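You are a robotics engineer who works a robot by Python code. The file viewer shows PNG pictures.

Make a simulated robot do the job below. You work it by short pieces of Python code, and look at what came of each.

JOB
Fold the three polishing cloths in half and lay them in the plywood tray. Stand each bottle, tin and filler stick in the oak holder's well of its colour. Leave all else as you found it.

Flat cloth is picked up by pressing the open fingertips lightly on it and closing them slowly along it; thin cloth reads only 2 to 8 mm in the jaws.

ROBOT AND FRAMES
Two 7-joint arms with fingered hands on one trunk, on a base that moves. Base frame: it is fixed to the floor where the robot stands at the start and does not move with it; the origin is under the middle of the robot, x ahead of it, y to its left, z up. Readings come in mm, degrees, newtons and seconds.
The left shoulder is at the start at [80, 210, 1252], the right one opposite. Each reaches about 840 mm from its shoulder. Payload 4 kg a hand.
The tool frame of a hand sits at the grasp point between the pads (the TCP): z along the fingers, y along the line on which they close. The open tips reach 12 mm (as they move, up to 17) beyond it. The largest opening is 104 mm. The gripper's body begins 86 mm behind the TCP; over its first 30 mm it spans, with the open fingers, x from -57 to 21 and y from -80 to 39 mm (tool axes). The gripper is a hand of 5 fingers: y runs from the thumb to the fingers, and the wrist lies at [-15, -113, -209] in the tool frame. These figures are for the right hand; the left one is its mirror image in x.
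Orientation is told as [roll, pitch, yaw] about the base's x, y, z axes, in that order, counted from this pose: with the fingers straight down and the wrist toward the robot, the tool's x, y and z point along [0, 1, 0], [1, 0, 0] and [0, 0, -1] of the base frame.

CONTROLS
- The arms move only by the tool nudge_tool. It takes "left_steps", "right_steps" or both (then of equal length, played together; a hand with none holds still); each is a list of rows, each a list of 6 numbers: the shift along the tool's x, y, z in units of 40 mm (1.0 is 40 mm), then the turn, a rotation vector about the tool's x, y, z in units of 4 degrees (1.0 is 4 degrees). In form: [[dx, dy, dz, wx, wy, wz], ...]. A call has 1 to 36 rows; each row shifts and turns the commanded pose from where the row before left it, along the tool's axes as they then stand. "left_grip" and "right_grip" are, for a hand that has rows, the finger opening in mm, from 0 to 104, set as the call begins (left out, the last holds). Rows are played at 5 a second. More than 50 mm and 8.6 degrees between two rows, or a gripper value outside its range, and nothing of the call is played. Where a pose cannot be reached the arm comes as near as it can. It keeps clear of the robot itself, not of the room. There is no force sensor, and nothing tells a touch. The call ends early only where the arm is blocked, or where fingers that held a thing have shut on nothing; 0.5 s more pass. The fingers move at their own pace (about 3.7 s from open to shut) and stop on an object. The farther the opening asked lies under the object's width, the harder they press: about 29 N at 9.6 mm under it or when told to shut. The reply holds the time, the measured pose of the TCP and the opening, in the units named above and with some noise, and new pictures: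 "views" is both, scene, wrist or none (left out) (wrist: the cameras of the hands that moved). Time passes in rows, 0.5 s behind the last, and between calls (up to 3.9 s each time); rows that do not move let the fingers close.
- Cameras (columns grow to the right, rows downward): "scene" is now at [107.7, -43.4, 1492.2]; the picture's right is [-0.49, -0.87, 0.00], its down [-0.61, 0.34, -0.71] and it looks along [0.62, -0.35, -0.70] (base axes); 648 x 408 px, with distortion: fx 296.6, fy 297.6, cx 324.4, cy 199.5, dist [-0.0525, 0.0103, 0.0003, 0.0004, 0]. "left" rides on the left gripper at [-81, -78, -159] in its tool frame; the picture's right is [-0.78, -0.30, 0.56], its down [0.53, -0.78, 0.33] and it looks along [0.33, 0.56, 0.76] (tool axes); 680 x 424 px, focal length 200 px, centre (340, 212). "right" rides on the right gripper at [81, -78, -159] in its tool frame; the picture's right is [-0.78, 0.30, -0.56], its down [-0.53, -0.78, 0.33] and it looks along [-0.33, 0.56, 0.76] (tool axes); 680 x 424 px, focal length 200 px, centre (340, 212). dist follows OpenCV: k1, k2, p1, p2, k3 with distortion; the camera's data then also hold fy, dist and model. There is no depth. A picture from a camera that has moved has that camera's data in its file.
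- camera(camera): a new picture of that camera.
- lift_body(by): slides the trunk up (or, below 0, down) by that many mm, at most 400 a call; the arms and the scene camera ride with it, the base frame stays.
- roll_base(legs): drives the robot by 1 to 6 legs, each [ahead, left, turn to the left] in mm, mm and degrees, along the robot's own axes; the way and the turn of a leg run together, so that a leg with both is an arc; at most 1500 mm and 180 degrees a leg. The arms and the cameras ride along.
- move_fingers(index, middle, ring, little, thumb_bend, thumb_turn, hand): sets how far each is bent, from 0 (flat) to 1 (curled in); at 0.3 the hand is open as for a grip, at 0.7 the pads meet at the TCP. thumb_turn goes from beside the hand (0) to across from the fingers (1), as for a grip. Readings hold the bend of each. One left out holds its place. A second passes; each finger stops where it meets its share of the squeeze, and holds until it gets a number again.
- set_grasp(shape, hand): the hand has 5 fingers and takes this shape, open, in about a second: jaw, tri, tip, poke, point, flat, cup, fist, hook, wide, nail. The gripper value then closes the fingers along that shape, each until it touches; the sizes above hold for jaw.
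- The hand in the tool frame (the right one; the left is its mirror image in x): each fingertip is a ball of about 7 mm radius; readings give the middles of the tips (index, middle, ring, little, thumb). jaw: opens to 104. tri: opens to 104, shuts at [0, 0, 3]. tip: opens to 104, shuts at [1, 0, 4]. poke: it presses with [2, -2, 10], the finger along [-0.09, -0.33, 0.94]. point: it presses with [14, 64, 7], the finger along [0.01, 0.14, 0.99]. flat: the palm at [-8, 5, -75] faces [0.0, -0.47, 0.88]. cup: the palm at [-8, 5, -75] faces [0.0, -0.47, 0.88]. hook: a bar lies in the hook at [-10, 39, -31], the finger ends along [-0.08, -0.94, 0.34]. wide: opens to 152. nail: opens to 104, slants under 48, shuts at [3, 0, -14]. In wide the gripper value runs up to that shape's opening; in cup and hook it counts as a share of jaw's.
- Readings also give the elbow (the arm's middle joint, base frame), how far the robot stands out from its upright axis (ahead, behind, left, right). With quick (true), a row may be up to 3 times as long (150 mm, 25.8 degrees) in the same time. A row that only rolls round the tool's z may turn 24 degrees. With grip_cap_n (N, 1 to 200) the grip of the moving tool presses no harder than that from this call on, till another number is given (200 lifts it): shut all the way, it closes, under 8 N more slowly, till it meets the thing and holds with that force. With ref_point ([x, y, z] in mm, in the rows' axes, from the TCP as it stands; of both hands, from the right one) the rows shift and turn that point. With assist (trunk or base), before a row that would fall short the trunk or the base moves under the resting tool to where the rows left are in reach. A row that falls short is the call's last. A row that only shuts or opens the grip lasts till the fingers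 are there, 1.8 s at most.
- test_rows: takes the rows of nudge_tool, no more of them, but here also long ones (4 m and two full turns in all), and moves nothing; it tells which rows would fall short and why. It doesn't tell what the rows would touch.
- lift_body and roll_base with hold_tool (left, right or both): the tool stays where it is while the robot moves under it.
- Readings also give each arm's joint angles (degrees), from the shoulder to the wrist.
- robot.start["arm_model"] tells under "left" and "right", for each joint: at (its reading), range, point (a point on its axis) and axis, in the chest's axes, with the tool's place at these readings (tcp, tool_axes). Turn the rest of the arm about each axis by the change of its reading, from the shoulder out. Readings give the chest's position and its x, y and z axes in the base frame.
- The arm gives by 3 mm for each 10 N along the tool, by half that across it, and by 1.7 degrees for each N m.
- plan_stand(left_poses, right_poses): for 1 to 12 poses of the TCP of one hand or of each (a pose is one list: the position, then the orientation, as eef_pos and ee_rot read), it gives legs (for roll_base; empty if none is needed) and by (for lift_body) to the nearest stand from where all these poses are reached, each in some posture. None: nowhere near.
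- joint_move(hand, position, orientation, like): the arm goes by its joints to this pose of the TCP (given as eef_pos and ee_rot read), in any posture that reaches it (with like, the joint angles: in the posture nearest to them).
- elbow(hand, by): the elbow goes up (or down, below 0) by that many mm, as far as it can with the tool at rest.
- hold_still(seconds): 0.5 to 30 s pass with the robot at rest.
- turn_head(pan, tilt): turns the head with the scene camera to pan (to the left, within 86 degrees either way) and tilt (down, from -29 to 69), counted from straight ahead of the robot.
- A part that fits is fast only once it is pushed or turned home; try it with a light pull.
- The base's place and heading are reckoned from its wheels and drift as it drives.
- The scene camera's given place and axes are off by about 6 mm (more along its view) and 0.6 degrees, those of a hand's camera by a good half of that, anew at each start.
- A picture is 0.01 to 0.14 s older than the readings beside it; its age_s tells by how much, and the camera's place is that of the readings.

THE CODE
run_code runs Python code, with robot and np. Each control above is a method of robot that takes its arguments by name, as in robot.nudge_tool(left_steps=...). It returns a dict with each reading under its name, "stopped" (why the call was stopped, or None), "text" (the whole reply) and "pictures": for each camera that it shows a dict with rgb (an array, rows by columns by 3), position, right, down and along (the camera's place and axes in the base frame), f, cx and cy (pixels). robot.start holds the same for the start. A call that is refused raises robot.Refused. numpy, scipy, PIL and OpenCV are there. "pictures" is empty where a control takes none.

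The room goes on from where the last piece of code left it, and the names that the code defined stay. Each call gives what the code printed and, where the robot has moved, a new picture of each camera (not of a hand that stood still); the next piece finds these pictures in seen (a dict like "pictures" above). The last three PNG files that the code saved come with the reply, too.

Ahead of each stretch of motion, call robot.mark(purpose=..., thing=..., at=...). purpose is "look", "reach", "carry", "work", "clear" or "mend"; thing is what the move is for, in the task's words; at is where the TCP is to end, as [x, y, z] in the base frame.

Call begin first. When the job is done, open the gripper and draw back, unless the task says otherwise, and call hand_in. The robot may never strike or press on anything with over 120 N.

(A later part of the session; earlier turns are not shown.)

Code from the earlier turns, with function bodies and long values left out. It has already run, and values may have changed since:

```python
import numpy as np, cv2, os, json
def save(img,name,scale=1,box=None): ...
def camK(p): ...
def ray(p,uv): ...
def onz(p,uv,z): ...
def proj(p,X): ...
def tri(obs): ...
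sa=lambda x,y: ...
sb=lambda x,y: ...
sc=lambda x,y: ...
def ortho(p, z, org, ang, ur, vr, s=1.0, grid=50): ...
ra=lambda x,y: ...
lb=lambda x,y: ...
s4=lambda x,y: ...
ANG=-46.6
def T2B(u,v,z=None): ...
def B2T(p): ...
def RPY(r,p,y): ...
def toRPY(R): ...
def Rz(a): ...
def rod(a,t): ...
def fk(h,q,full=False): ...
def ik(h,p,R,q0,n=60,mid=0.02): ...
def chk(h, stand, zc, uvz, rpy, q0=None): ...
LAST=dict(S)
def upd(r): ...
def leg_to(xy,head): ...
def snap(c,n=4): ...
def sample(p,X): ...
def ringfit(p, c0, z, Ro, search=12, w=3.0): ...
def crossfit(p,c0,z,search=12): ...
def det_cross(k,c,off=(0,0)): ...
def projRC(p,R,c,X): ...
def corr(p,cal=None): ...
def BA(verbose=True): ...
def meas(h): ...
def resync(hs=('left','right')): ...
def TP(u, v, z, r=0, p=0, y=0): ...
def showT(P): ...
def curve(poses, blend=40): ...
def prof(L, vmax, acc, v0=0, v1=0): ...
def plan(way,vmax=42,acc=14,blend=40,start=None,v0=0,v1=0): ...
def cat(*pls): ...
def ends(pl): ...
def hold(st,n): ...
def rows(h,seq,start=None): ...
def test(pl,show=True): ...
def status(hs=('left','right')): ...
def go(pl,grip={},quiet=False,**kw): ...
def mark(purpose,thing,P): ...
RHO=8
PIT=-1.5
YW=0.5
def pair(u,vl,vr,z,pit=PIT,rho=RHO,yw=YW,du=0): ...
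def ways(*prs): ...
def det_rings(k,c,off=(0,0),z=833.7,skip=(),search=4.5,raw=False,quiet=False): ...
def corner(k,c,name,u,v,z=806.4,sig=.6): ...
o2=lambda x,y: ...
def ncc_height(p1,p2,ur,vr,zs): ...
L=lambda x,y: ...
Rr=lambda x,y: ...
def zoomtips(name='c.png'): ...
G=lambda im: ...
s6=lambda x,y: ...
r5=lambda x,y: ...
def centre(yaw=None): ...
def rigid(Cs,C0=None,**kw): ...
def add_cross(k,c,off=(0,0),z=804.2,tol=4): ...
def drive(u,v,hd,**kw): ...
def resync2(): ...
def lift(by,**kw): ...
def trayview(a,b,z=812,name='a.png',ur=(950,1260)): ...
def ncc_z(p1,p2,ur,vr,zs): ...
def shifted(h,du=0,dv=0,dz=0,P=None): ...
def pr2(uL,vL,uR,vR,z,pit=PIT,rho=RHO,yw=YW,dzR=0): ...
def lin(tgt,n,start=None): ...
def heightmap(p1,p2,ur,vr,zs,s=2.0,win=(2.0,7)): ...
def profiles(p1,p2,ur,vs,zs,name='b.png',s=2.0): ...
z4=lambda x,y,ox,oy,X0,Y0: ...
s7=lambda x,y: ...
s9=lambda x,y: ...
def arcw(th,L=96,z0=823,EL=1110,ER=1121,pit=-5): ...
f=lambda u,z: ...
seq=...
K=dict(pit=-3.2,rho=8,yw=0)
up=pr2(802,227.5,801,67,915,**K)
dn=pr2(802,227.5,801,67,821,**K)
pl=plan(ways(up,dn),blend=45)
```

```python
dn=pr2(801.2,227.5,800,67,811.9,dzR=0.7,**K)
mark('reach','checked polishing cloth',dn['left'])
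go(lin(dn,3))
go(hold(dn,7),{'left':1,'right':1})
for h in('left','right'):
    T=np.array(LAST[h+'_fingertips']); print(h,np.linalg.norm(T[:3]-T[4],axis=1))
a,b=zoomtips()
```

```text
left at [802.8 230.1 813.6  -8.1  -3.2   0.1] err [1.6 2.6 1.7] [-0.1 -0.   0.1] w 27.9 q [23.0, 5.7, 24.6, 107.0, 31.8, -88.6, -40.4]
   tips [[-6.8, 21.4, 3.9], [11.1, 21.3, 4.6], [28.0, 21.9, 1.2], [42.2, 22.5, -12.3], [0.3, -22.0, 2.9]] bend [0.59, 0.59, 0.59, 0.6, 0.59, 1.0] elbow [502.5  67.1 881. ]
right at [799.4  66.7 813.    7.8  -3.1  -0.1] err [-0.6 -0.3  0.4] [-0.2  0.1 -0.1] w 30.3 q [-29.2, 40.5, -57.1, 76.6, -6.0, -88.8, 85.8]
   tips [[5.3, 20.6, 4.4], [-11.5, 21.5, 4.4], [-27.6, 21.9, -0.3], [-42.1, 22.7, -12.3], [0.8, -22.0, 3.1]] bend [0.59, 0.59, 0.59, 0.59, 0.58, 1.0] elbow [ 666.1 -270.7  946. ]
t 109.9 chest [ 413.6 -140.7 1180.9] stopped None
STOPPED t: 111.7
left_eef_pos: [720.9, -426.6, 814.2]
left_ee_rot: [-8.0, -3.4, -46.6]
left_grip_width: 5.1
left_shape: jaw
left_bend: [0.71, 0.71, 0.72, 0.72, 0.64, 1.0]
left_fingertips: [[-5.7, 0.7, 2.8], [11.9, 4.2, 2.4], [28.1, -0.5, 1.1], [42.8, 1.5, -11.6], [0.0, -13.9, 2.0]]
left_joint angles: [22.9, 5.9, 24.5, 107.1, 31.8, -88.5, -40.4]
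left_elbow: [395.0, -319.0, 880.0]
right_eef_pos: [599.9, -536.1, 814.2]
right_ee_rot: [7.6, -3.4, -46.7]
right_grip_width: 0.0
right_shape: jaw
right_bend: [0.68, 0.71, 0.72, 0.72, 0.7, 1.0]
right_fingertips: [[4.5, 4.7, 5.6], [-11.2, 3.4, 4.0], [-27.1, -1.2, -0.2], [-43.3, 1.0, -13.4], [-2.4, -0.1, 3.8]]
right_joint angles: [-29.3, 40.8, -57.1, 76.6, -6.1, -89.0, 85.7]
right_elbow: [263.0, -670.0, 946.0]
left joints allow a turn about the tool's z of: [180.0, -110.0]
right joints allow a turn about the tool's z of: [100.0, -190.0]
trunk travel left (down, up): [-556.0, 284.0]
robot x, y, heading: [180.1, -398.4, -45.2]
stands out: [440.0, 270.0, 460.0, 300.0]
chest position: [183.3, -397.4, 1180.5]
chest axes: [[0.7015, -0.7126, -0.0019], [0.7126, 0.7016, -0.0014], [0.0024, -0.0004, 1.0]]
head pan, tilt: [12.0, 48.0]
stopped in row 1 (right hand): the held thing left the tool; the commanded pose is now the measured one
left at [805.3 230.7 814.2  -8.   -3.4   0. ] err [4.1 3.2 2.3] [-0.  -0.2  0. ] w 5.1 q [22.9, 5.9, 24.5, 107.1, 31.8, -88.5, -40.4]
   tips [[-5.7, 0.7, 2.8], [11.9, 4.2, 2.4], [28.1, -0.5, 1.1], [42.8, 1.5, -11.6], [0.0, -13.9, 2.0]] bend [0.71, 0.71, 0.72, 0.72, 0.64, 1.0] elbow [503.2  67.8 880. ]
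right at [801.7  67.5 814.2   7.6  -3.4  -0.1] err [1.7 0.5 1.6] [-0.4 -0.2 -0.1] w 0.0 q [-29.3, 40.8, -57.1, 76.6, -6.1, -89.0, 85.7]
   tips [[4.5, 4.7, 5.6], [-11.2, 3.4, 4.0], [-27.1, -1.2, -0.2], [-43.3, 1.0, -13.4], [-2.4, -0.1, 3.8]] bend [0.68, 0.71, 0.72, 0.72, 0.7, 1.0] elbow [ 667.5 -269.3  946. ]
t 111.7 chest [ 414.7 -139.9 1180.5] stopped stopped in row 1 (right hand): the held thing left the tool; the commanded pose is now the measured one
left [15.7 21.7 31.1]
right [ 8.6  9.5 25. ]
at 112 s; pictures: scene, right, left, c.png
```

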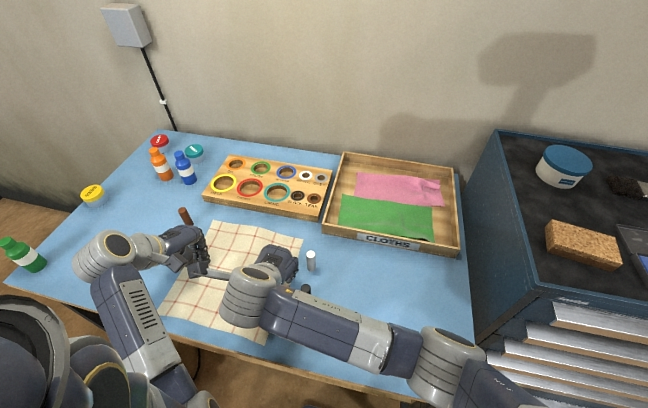

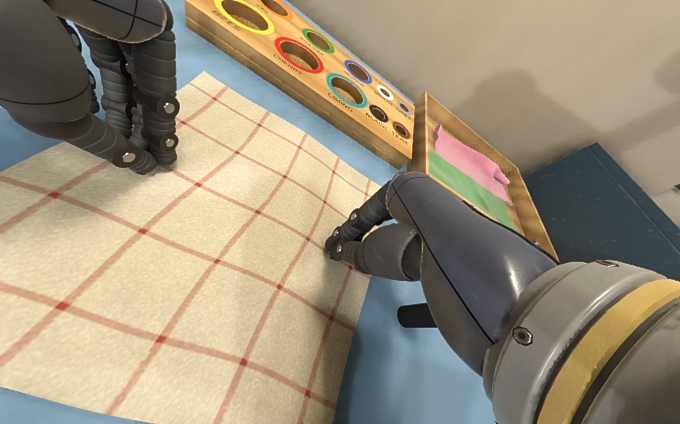

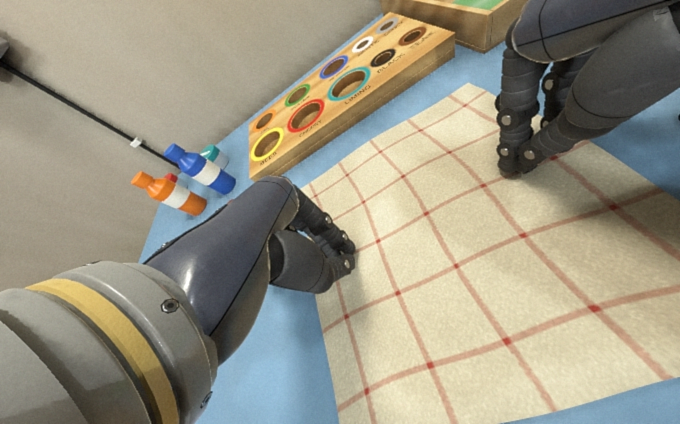

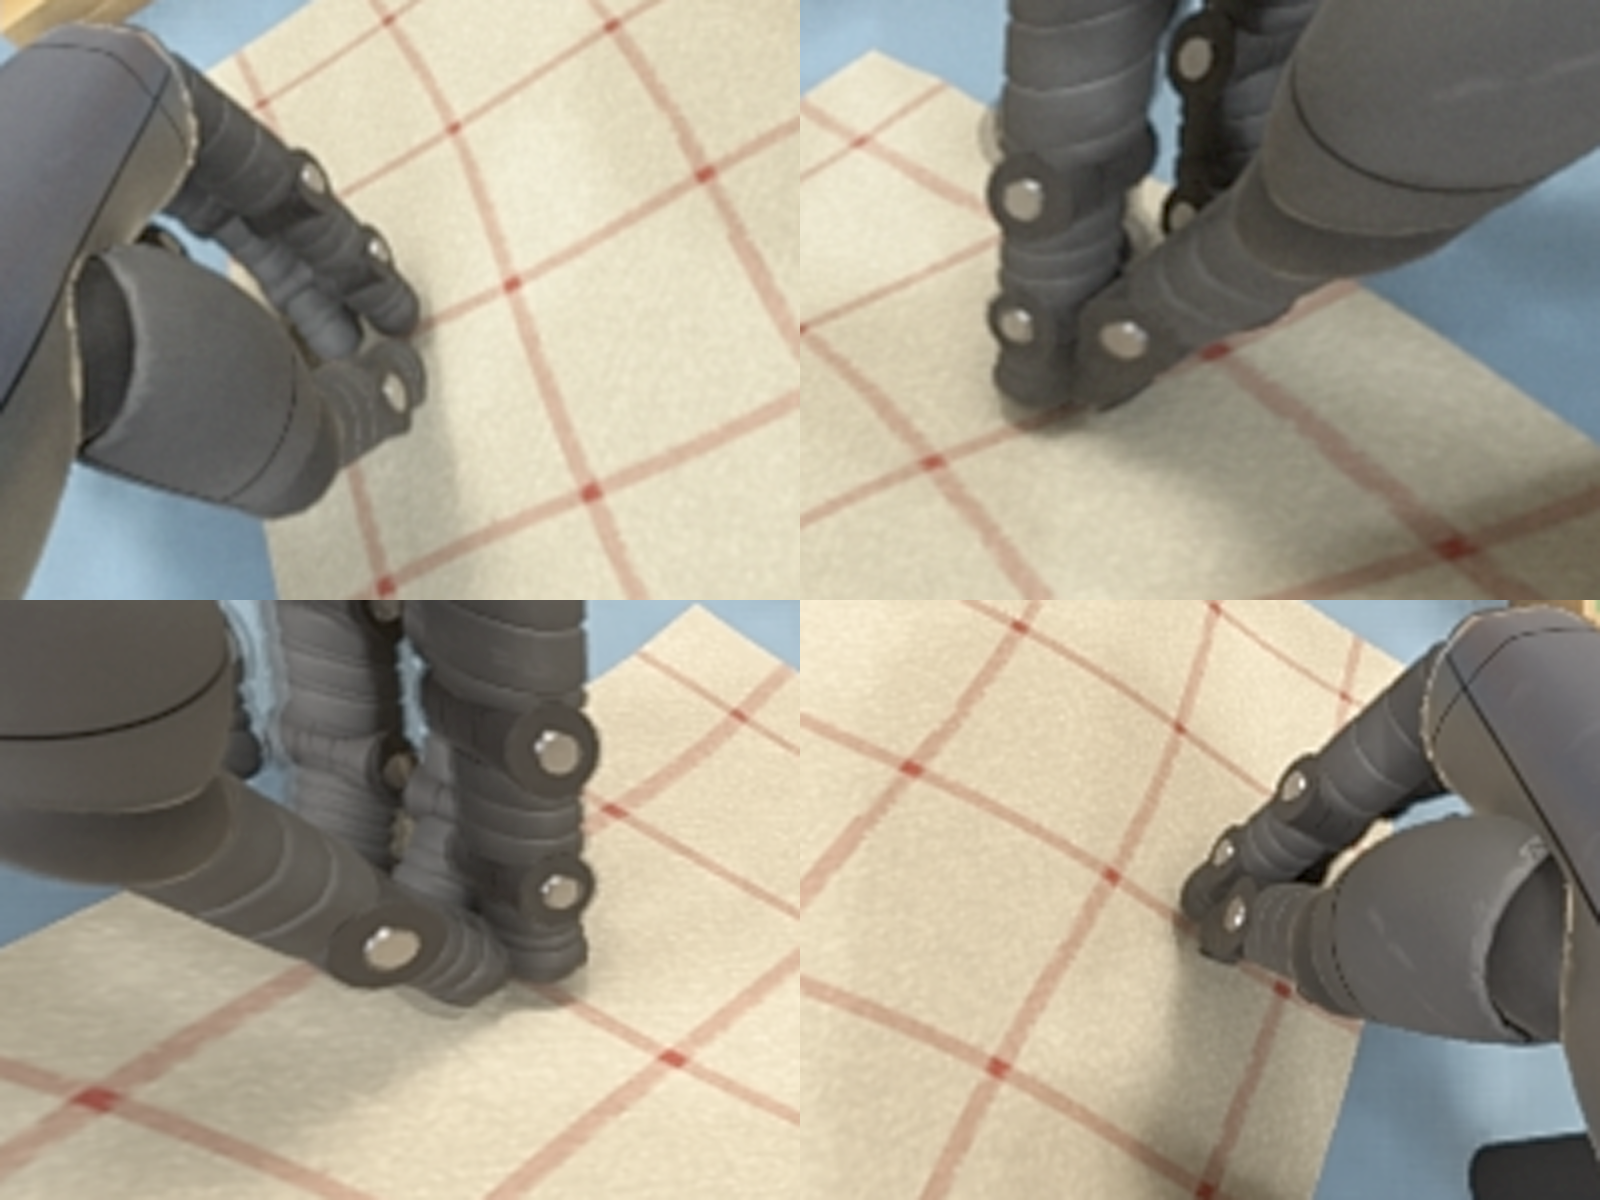

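```python
resync()
a,b=zoomtips()
x=ortho(corr(a),803,(0,0),ANG,(650,950),(10,300),2.5,50);y=ortho(corr(b),803,(0,0),ANG,(650,950),(10,300),2.5,50)
save(G(np.hstack([x,y])),'a.png')
r=robot.camera(camera='scene'); print(r['text'])
```

```text
taken
at 117 s; pictures: c.png, a.png
```

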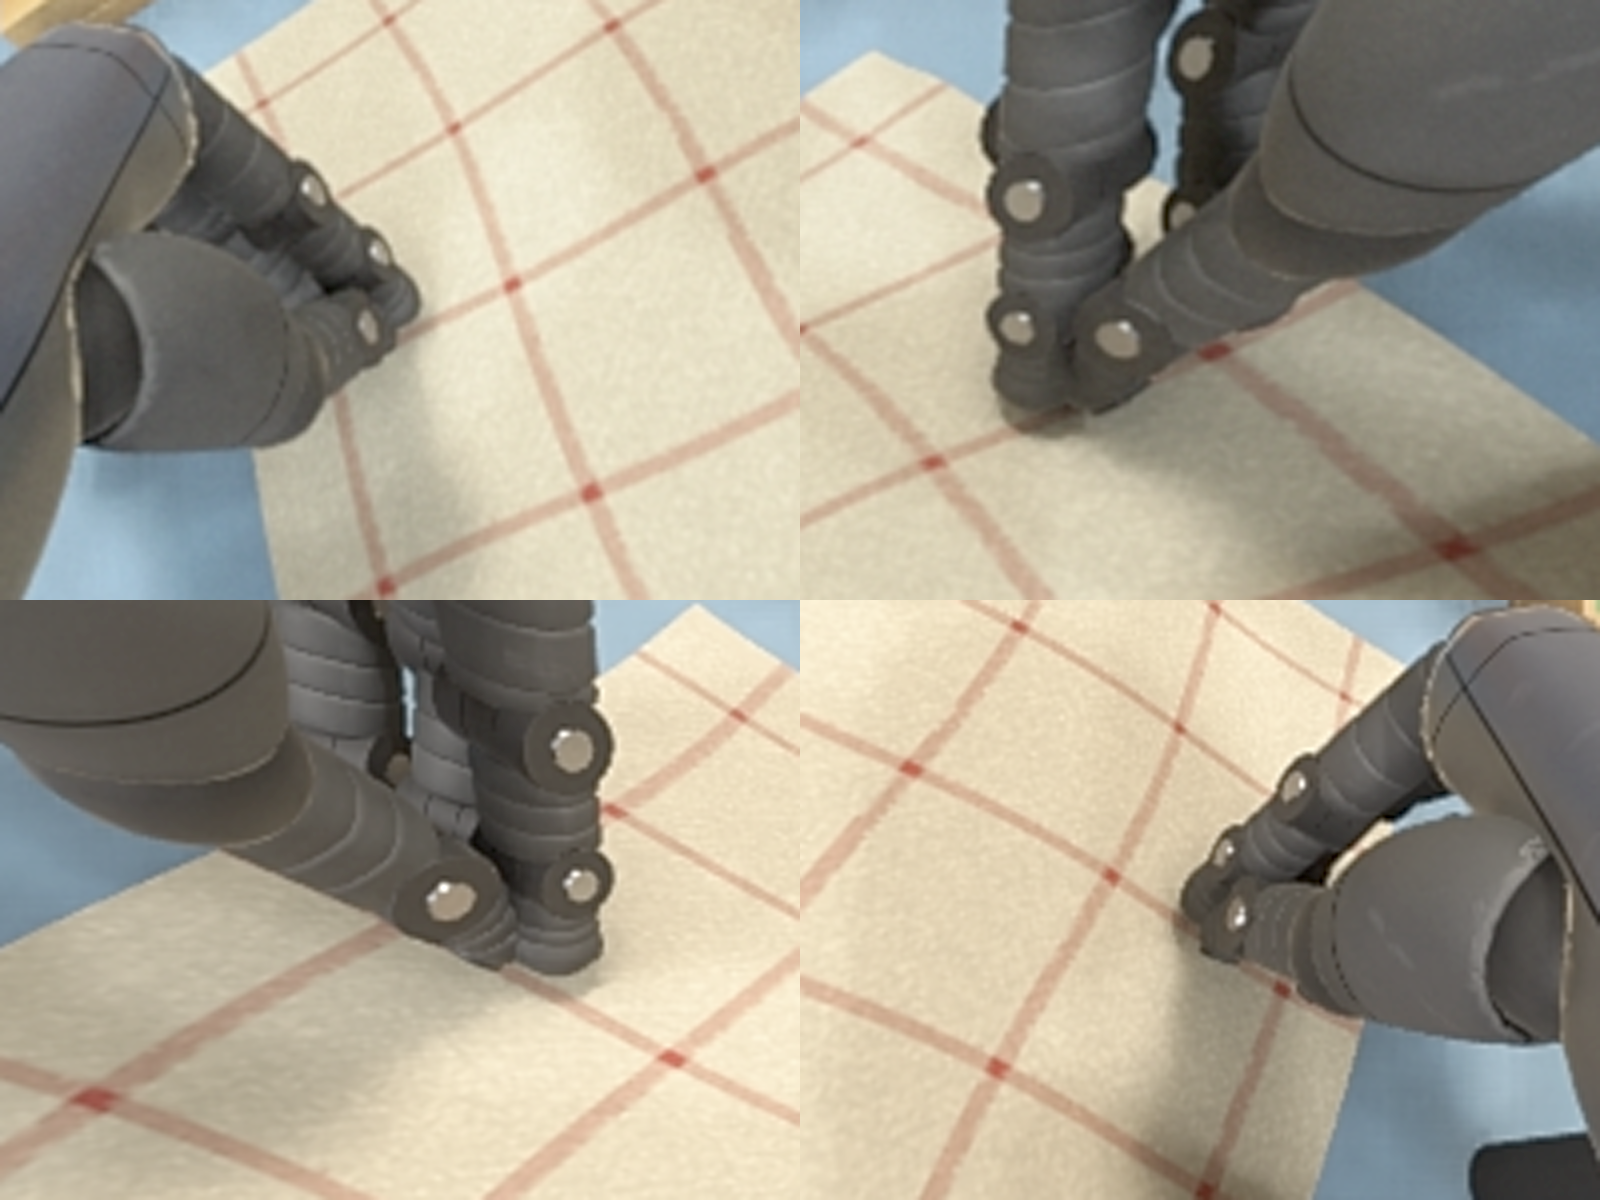

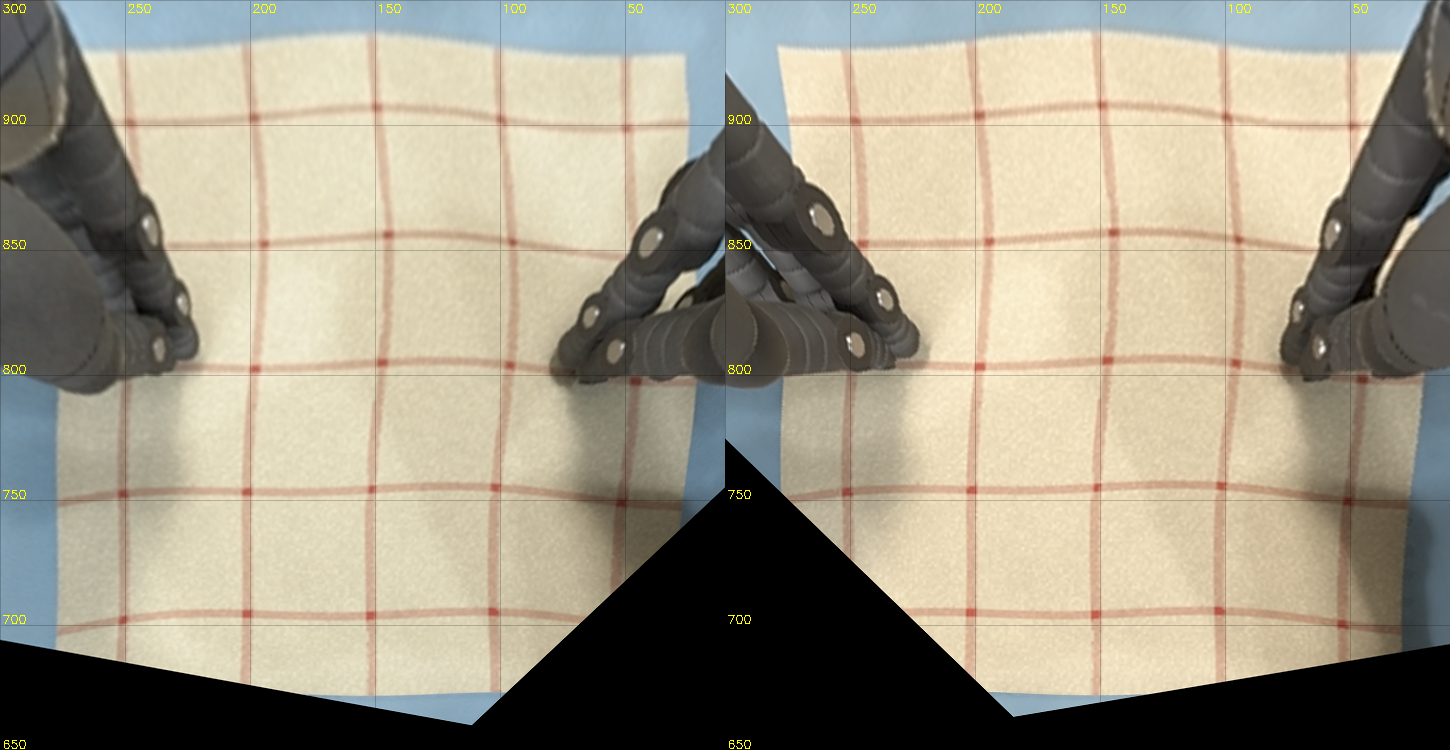

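```python
K=dict(pit=-3.0,rho=8,yw=0)
hv=pr2(803,230.5,799.5,67.5,820,**K)
mark('mend','checked polishing cloth',hv['left'])
go(cat(lin(hv,1),hold(hv,7)),{'left':52,'right':52})
for h in('left','right'):
    p_,R_=meas(h); T=np.array(LAST[h+'_fingertips']); print(h,[B2T(p_+R_@t).round(1) for t in T])
```

```text
left at [802.7 230.3 820.1  -8.   -3.5   0. ] err [-0.3 -0.2  0.1] [ 0.  -0.5  0. ] w 50.3 q [23.1, 6.1, 24.7, 108.1, 31.9, -89.7, -40.1]
   tips [[-6.0, 33.0, 4.1], [11.1, 31.9, 3.9], [26.9, 34.4, 0.7], [42.8, 36.4, -12.2], [-0.2, -34.6, 3.5]] bend [0.5, 0.5, 0.5, 0.5, 0.52, 1.0] elbow [504.6  67.9 881. ]
right at [800.   66.6 819.7   8.1  -3.2  -0.2] err [ 0.5 -0.9 -0.3] [ 0.1 -0.2 -0.2] w 51.3 q [-29.0, 40.7, -56.8, 77.8, -6.0, -89.7, 85.5]
   tips [[5.8, 33.3, 4.1], [-10.9, 32.4, 3.8], [-27.9, 32.9, 0.5], [-43.1, 36.6, -12.4], [0.7, -33.7, 2.8]] bend [0.5, 0.5, 0.5, 0.5, 0.51, 1.0] elbow [ 666.8 -270.   946. ]
t 118.5 chest [ 414.6 -140.1 1180.7] stopped None
left [array([835.9, 223.8, 818.9]), array([834.9, 240.8, 816.7]), array([837.3, 256.9, 817.8]), array([838.7, 274.4, 828.4]), array([768.4, 229.6, 814.6])]
right [array([833.4,  72.8, 818.3]), array([832.6,  56.2, 816.2]), array([833. ,  38.9, 817.1]), array([836. ,  22. , 827.9]), array([766.5,  67.8, 815.1])]
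at 119 s; pictures: scene, right, left
```

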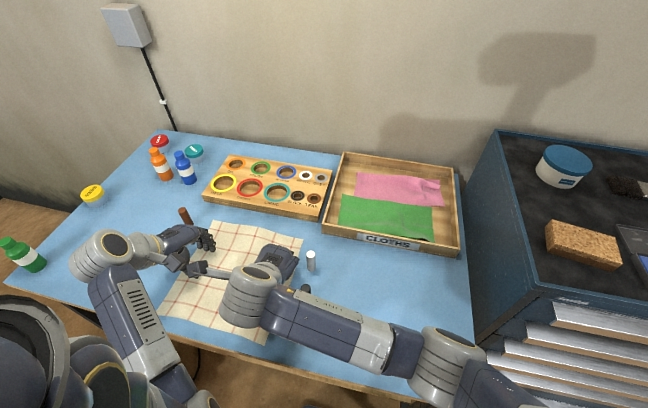

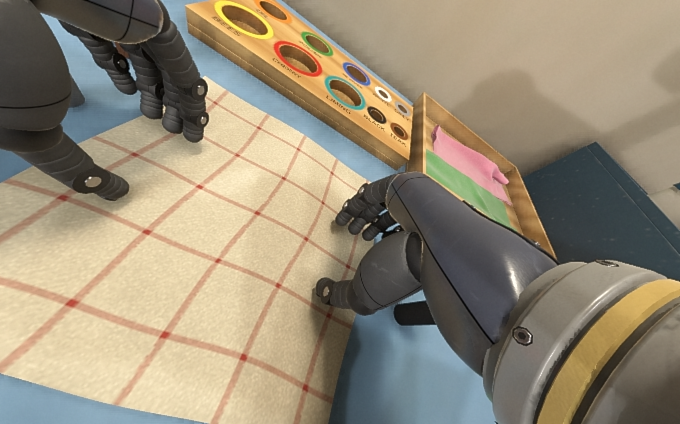

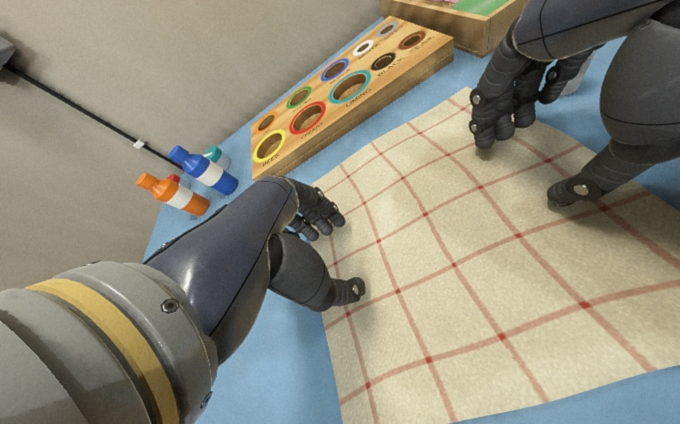

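```python
a,b=zoomtips()
x=ortho(corr(a),803,(0,0),ANG,(650,950),(10,300),2.5,50);y=ortho(corr(b),803,(0,0),ANG,(650,950),(10,300),2.5,50)
save(G(np.hstack([x,y])),'a.png')
```

```text
at 119 s; pictures: c.png, a.png
```

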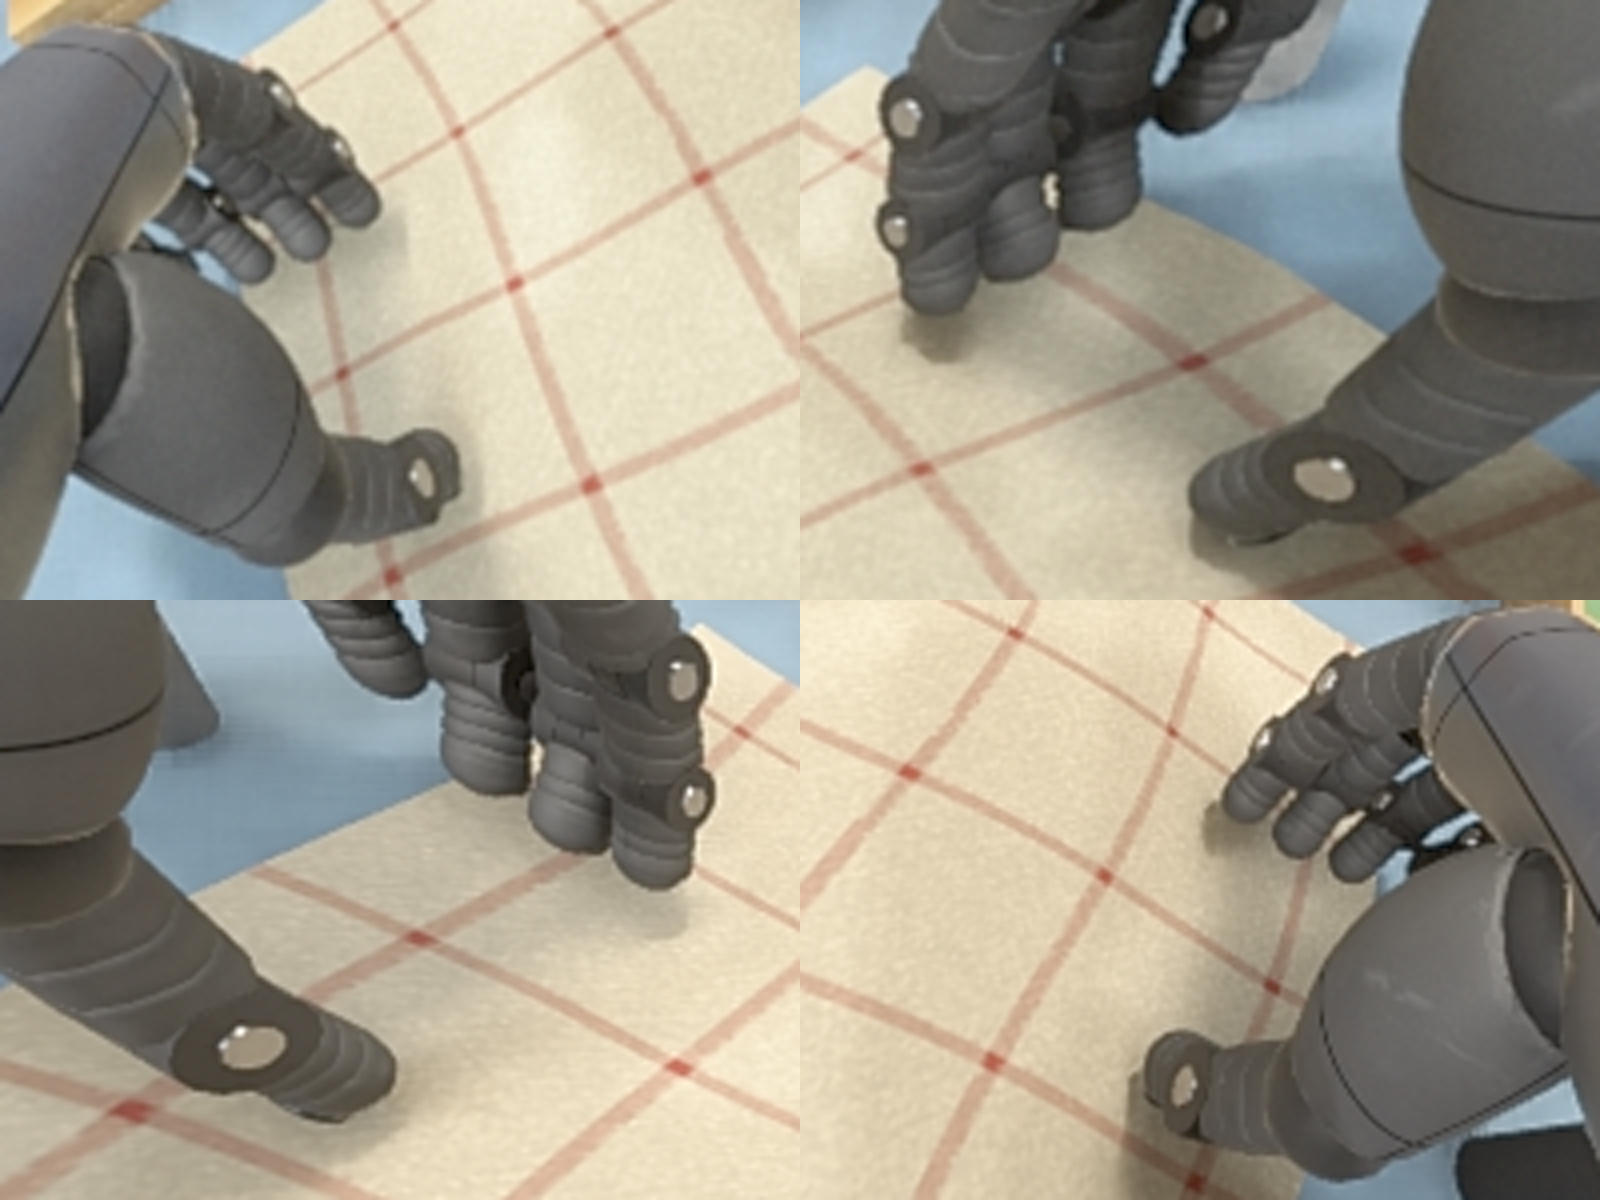

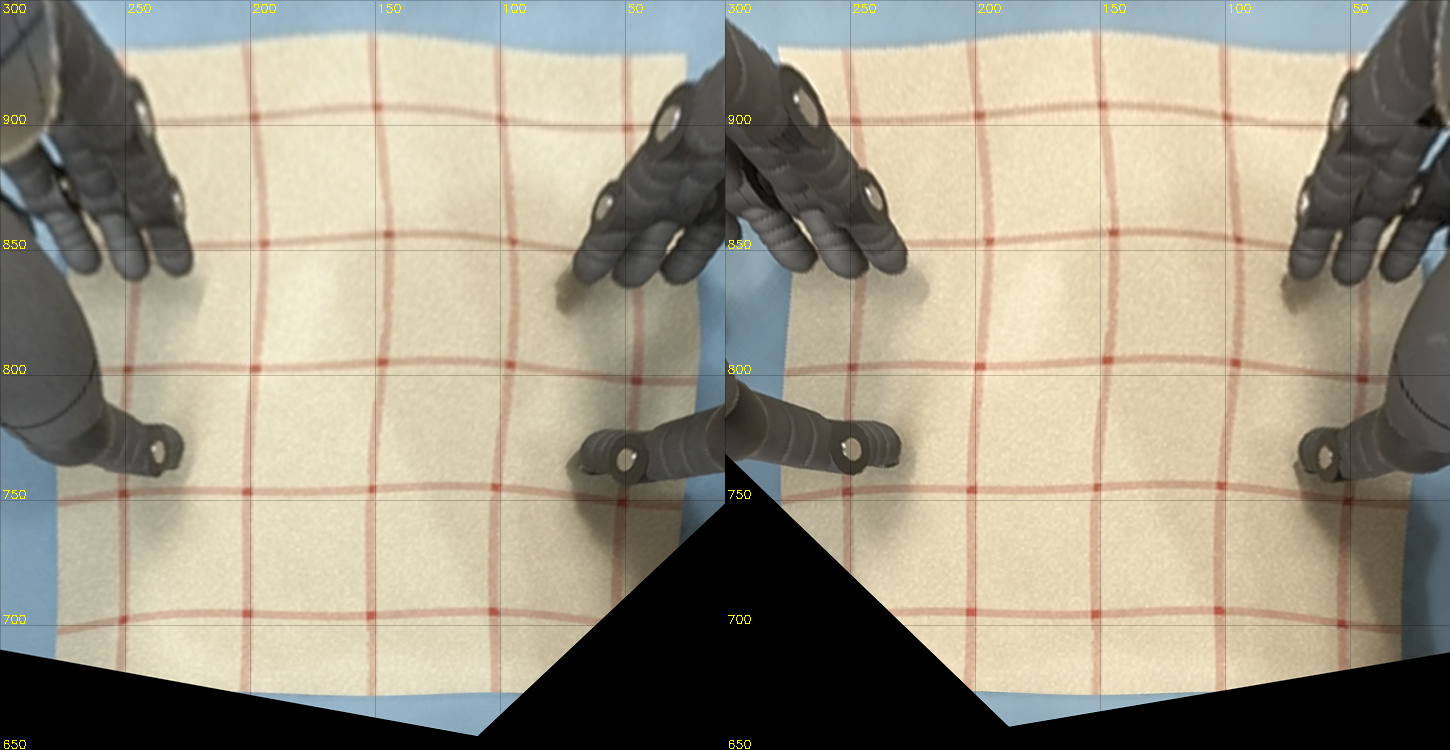

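```python
dn={'left':TP(803.3,230.5,813.0,-8,-1.9,0),'right':TP(799.3,67.5,813.2,8,-2.2,0)}
mark('mend','checked polishing cloth',dn['left'])
go(lin(dn,3))
def tipsW():
    for h in('left','right'):
        p_,R_=meas(h); T=np.array(LAST[h+'_fingertips']); print(h,[B2T(p_+R_@t).round(1).tolist() for t in T],np.linalg.norm(T[:3]-T[4],axis=1))
tipsW()
dn2={'left':TP(803.3,230.5,813.0,-8,-3.0,0),'right':TP(799.3,67.5,813.2,8,-3.3,0)}
go(lin(dn2,2),{'left':38,'right':38}); tipsW()
def clothview():
    a,b=zoomtips()
    x=ortho(corr(a),803,(0,0),ANG,(650,950),(10,300),2.5,50);y=ortho(corr(b),803,(0,0),ANG,(650,950),(10,300),2.5,50)
    save(G(np.hstack([x,y])),'a.png'); return a,b
a,b=clothview()
```

```text
left at [803.5 229.7 813.9  -8.   -1.8  -0. ] err [ 0.2 -0.8  0.9] [ 0.   0.1 -0. ] w 50.7 q [22.7, 6.7, 24.1, 107.0, 30.1, -89.9, -39.6]
   tips [[-6.0, 33.0, 4.1], [11.1, 31.9, 3.9], [26.9, 34.4, 0.7], [42.8, 36.4, -12.2], [-0.2, -33.8, 2.4]] bend [0.5, 0.5, 0.5, 0.5, 0.51, 1.0] elbow [506.7  68.6 881. ]
right at [798.8  66.9 813.5   8.3  -2.   -0.2] err [-0.5 -0.6  0.3] [ 0.3  0.2 -0.2] w 51.3 q [-29.1, 40.3, -56.3, 77.0, -5.1, -88.8, 85.4]
   tips [[5.8, 33.3, 4.1], [-10.9, 32.4, 3.8], [-27.9, 32.9, 0.5], [-43.1, 36.6, -12.4], [-0.3, -33.2, 3.0]] bend [0.5, 0.5, 0.5, 0.5, 0.51, 1.0] elbow [ 666.1 -270.7  945. ]
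t 119.6 chest [ 414.4 -140.3 1180.8] stopped None
left [[836.6, 223.2, 811.7], [835.6, 240.2, 809.5], [838.1, 256.2, 810.5], [839.7, 273.8, 821.2], [769.8, 229.2, 810.5]] [67.1 66.7 73.4]
right [[832.2, 73.2, 811.4], [831.3, 56.6, 809.3], [831.8, 39.3, 810.1], [835.0, 22.4, 820.8], [765.7, 67.2, 809.3]] [66.8 66.5 71.7]
left at [803.7 229.9 813.6  -8.   -3.2  -0. ] err [ 0.4 -0.6  0.6] [ 0.  -0.2  0. ] w 36.7 q [22.9, 5.6, 24.5, 107.3, 31.8, -88.6, -40.4]
   tips [[-5.8, 24.0, 4.1], [10.6, 24.8, 4.7], [27.0, 24.9, -0.2], [43.0, 26.9, -11.2], [-0.1, -24.2, 1.7]] bend [0.57, 0.56, 0.57, 0.57, 0.56, 1.0] elbow [501.8  66.4 880. ]
right at [799.2  66.7 812.9   8.1  -3.2  -0.1] err [-0.1 -0.8 -0.3] [ 0.1  0.1 -0.1] w 29.6 q [-29.1, 40.1, -57.0, 77.2, -6.4, -88.8, 85.7]
   tips [[4.8, 14.3, 0.9], [-10.9, 21.5, 2.0], [-28.4, 22.8, 0.6], [-42.9, 25.0, -12.2], [2.4, -4.3, -3.2]] bend [0.67, 0.61, 0.58, 0.58, 0.64, 1.0] elbow [ 664.7 -270.8  944. ]
t 120.5 chest [ 414.8 -140.1 1180.6] stopped None
left [[827.8, 223.5, 811.7], [828.8, 239.7, 808.9], [828.7, 256.6, 811.4], [830.2, 274.0, 820.2], [779.6, 229.5, 810.6]] [48.6 50.2 56.1]
right [[813.5, 71.5, 813.5], [820.9, 56.1, 810.6], [822.2, 38.6, 809.6], [823.8, 22.4, 820.3], [794.8, 68.6, 816.2]] [19.2 29.5 41.2]
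at 121 s; pictures: scene, right, left, c.png, a.png
```

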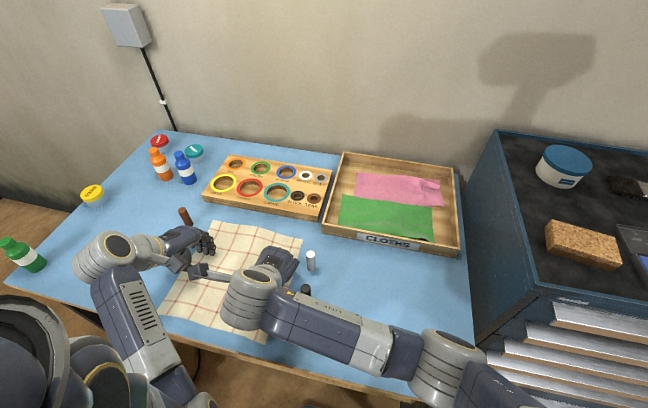

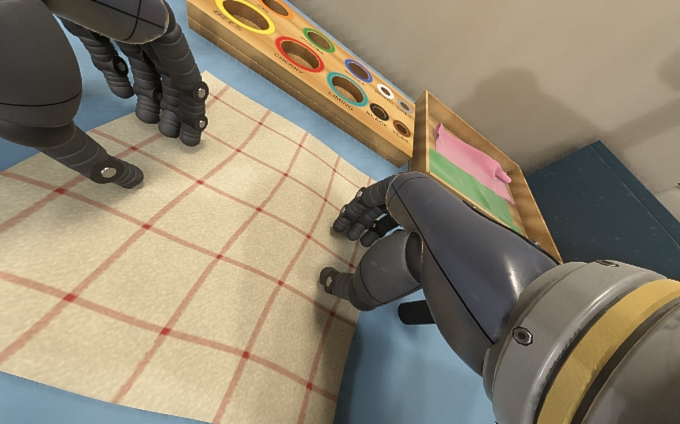

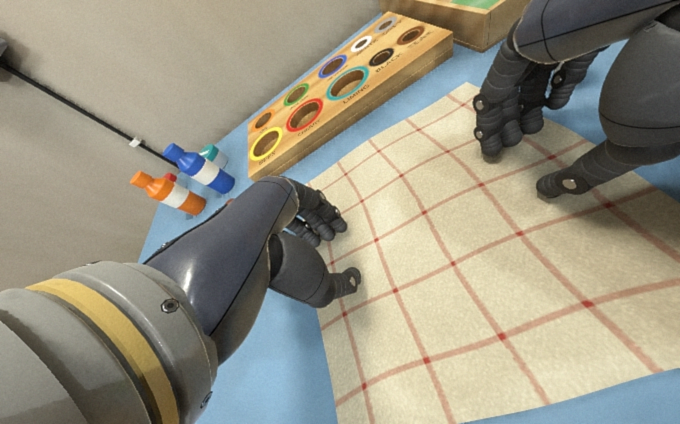

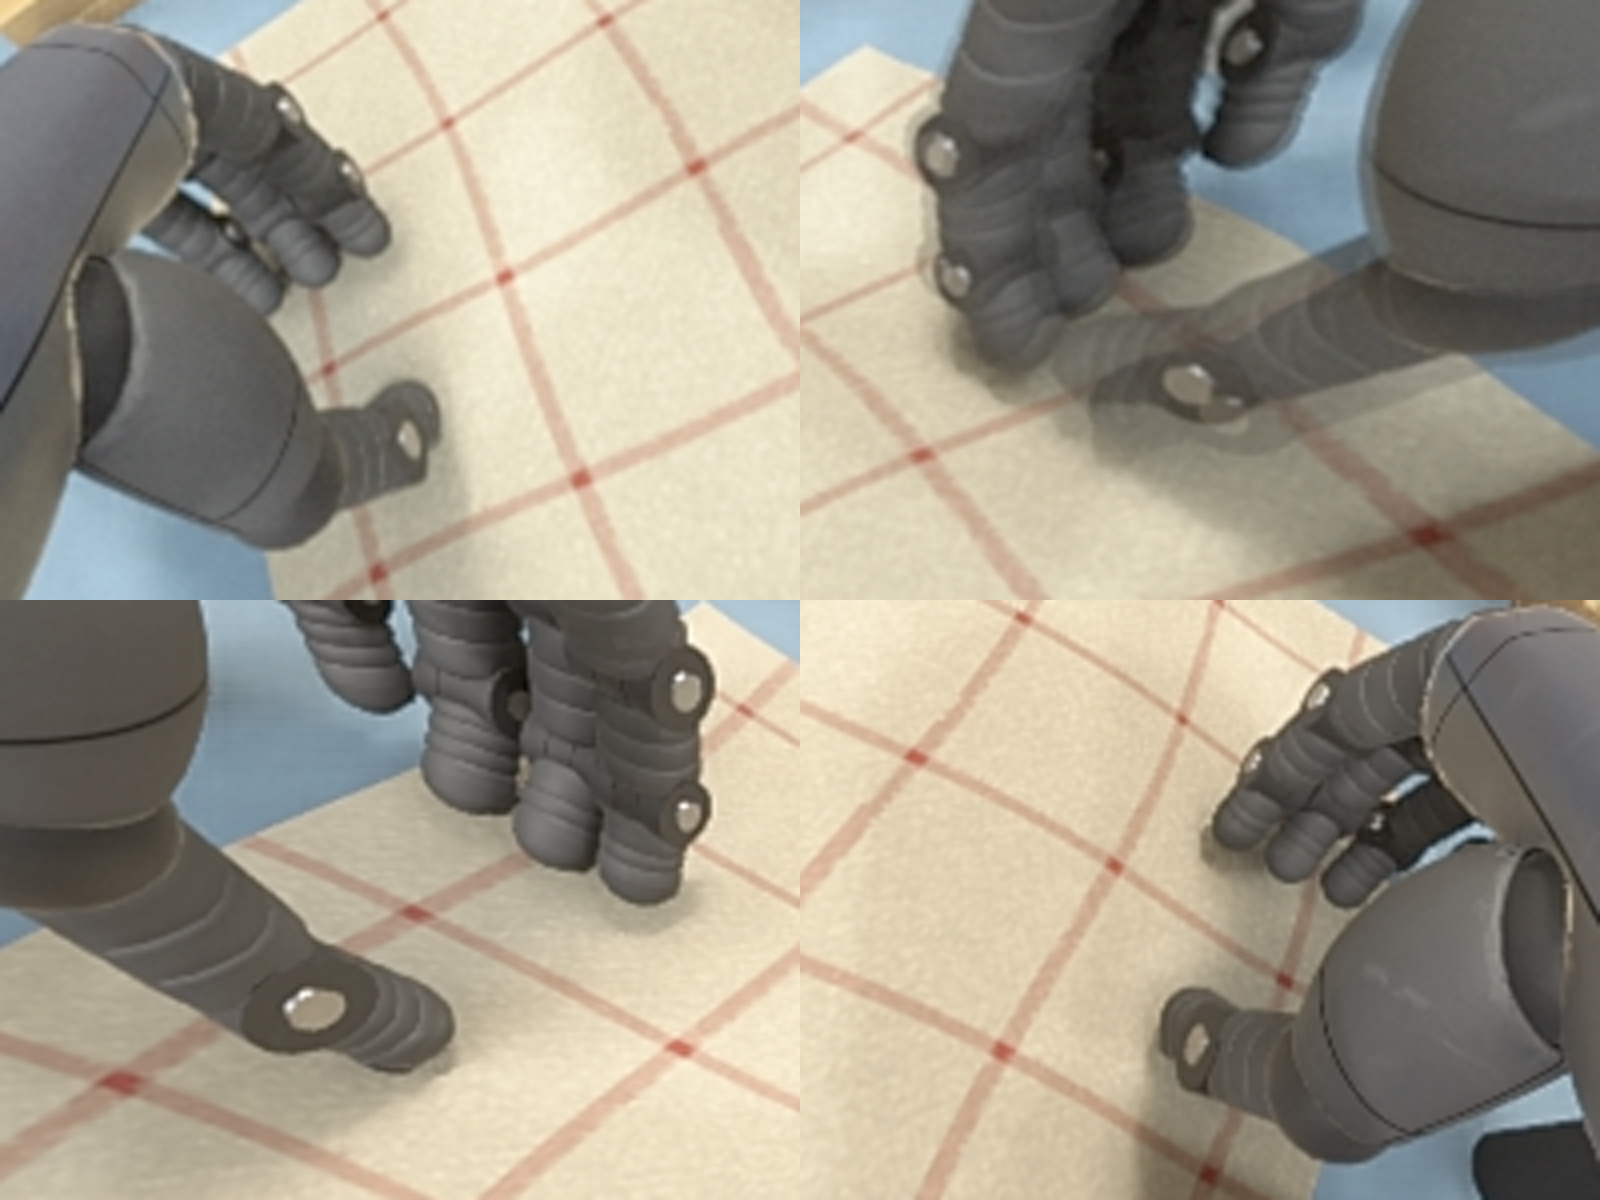

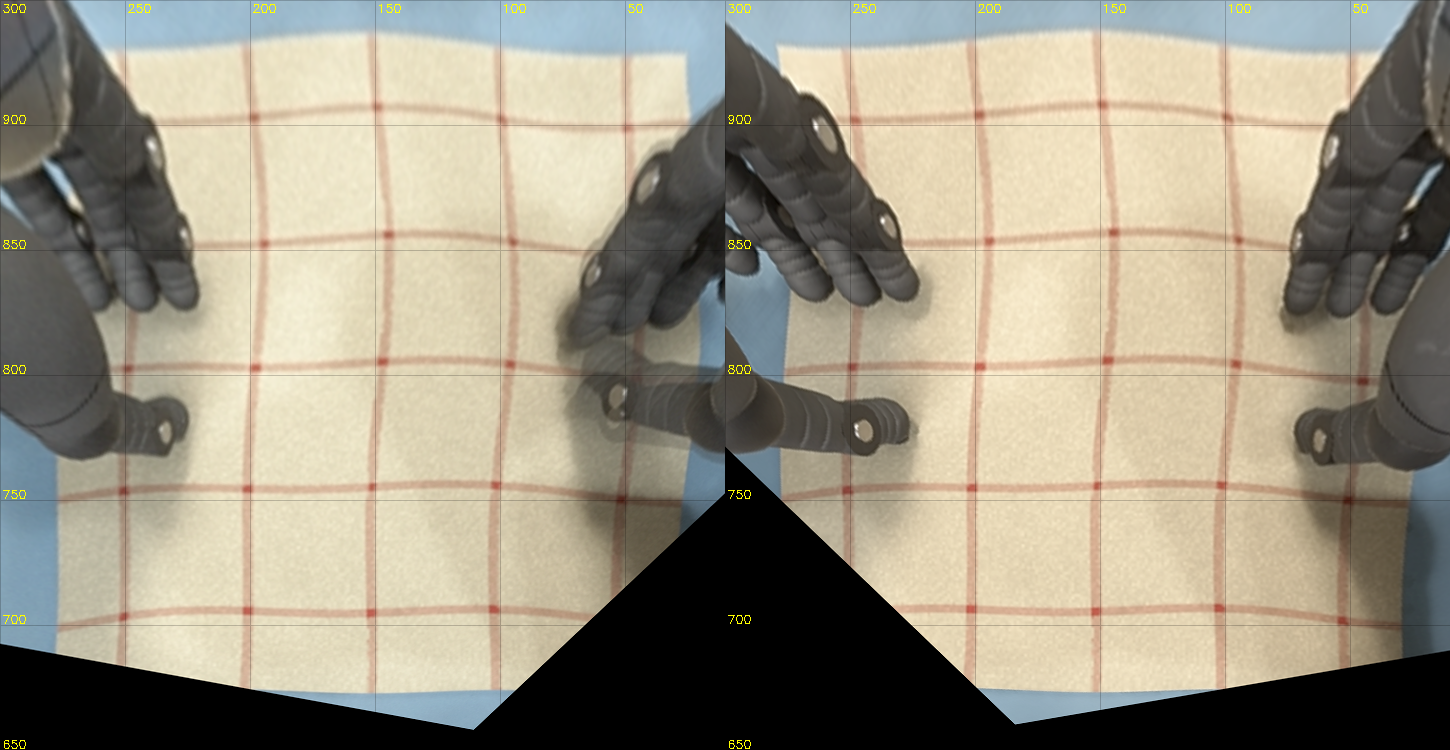

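```python
hv={'left':TP(803.3,230.5,819.5,-8,-1.8,0),'right':TP(799.3,68,819.5,8,-1.9,0)}
mark('mend','checked polishing cloth',hv['left'])
dn={'left':TP(803.3,230.5,812.4,-8,-1.8,0),'right':TP(799.3,68,812.4,8,-1.9,0)}
pl=cat(lin(hv,1),hold(hv,7),lin(dn,3,hv))
go(pl,{'left':80,'right':80}); tipsW()
dn2={'left':TP(803.3,230.5,812.4,-8,-2.2,0),'right':TP(799.3,68,812.4,8,-2.2,0)}
go(lin(dn2,3),{'left':60,'right':60}); tipsW()
a,b=clothview()
```

```text
left at [802.8 230.1 813.2  -7.8  -2.   -0. ] err [-0.5 -0.4  0.8] [ 0.2 -0.2  0. ] w 80.6 q [22.8, 6.3, 24.2, 107.0, 30.3, -89.6, -39.8]
   tips [[-7.2, 46.8, 4.0], [10.8, 47.1, 4.1], [27.9, 48.4, 0.8], [43.8, 48.6, -15.6], [-0.4, -47.6, 2.9]] bend [0.39, 0.39, 0.39, 0.39, 0.39, 0.98] elbow [505.3  68.6 881. ]
right at [799.5  67.3 813.5   8.3  -2.   -0.1] err [ 0.2 -0.7  1.1] [ 0.3 -0.1 -0.1] w 81.6 q [-29.1, 40.2, -56.1, 77.0, -5.3, -88.6, 85.2]
   tips [[6.6, 47.4, 4.3], [-10.5, 46.4, 3.8], [-28.8, 47.2, 1.6], [-42.8, 48.8, -15.5], [0.2, -47.6, 2.6]] bend [0.39, 0.39, 0.4, 0.4, 0.38, 0.99] elbow [ 664.7 -270.8  945. ]
t 123.7 chest [ 414.4 -140.3 1180.8] stopped None
left [[849.7, 222.4, 811.8], [850.1, 240.3, 809.3], [851.3, 257.6, 810.3], [851.1, 275.6, 824.4], [755.3, 229.3, 808.7]] [ 94.7  95.4 100.1]
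right [[847.0, 74.3, 811.9], [846.1, 57.3, 809.8], [846.8, 38.9, 809.4], [847.9, 22.6, 824.4], [752.0, 67.9, 809.3]] [95.2 94.6 99.1]
left at [803.2 230.1 813.6  -7.8  -2.   -0. ] err [-0.1 -0.4  1.2] [0.2 0.2 0. ] w 58.5 q [22.8, 6.5, 24.2, 107.0, 30.2, -89.6, -39.8]
   tips [[-6.2, 35.9, 4.7], [10.2, 37.1, 4.3], [26.6, 37.1, 1.4], [43.7, 40.1, -11.1], [-0.6, -37.1, 3.1]] bend [0.48, 0.47, 0.47, 0.46, 0.48, 1.0] elbow [506.   69.3 881. ]
right at [798.9  67.2 813.7   8.3  -1.9  -0.1] err [-0.4 -0.8  1.3] [ 0.3  0.3 -0.1] w 59.8 q [-29.2, 40.3, -56.0, 77.0, -5.1, -88.7, 85.1]
   tips [[5.8, 34.1, 4.1], [-11.5, 37.1, 4.0], [-28.6, 35.4, 1.0], [-43.0, 37.5, -12.7], [-0.5, -37.5, 2.2]] bend [0.49, 0.47, 0.49, 0.49, 0.46, 0.99] elbow [ 664.7 -270.8  945. ]
t 124.8 chest [ 414.1 -140.4 1180.7] stopped None
left [[839.2, 223.3, 811.0], [840.4, 239.6, 809.3], [840.4, 256.2, 809.9], [843.1, 274.9, 820.1], [766.2, 229.0, 809.3]] [73.2 75.  79. ]
right [[833.1, 73.4, 811.6], [836.1, 56.3, 809.3], [834.4, 38.9, 809.8], [836.1, 22.7, 821.3], [761.5, 67.1, 810.2]] [71.9 75.4 78.1]
at 125 s; pictures: scene, right, left, c.png, a.png
```

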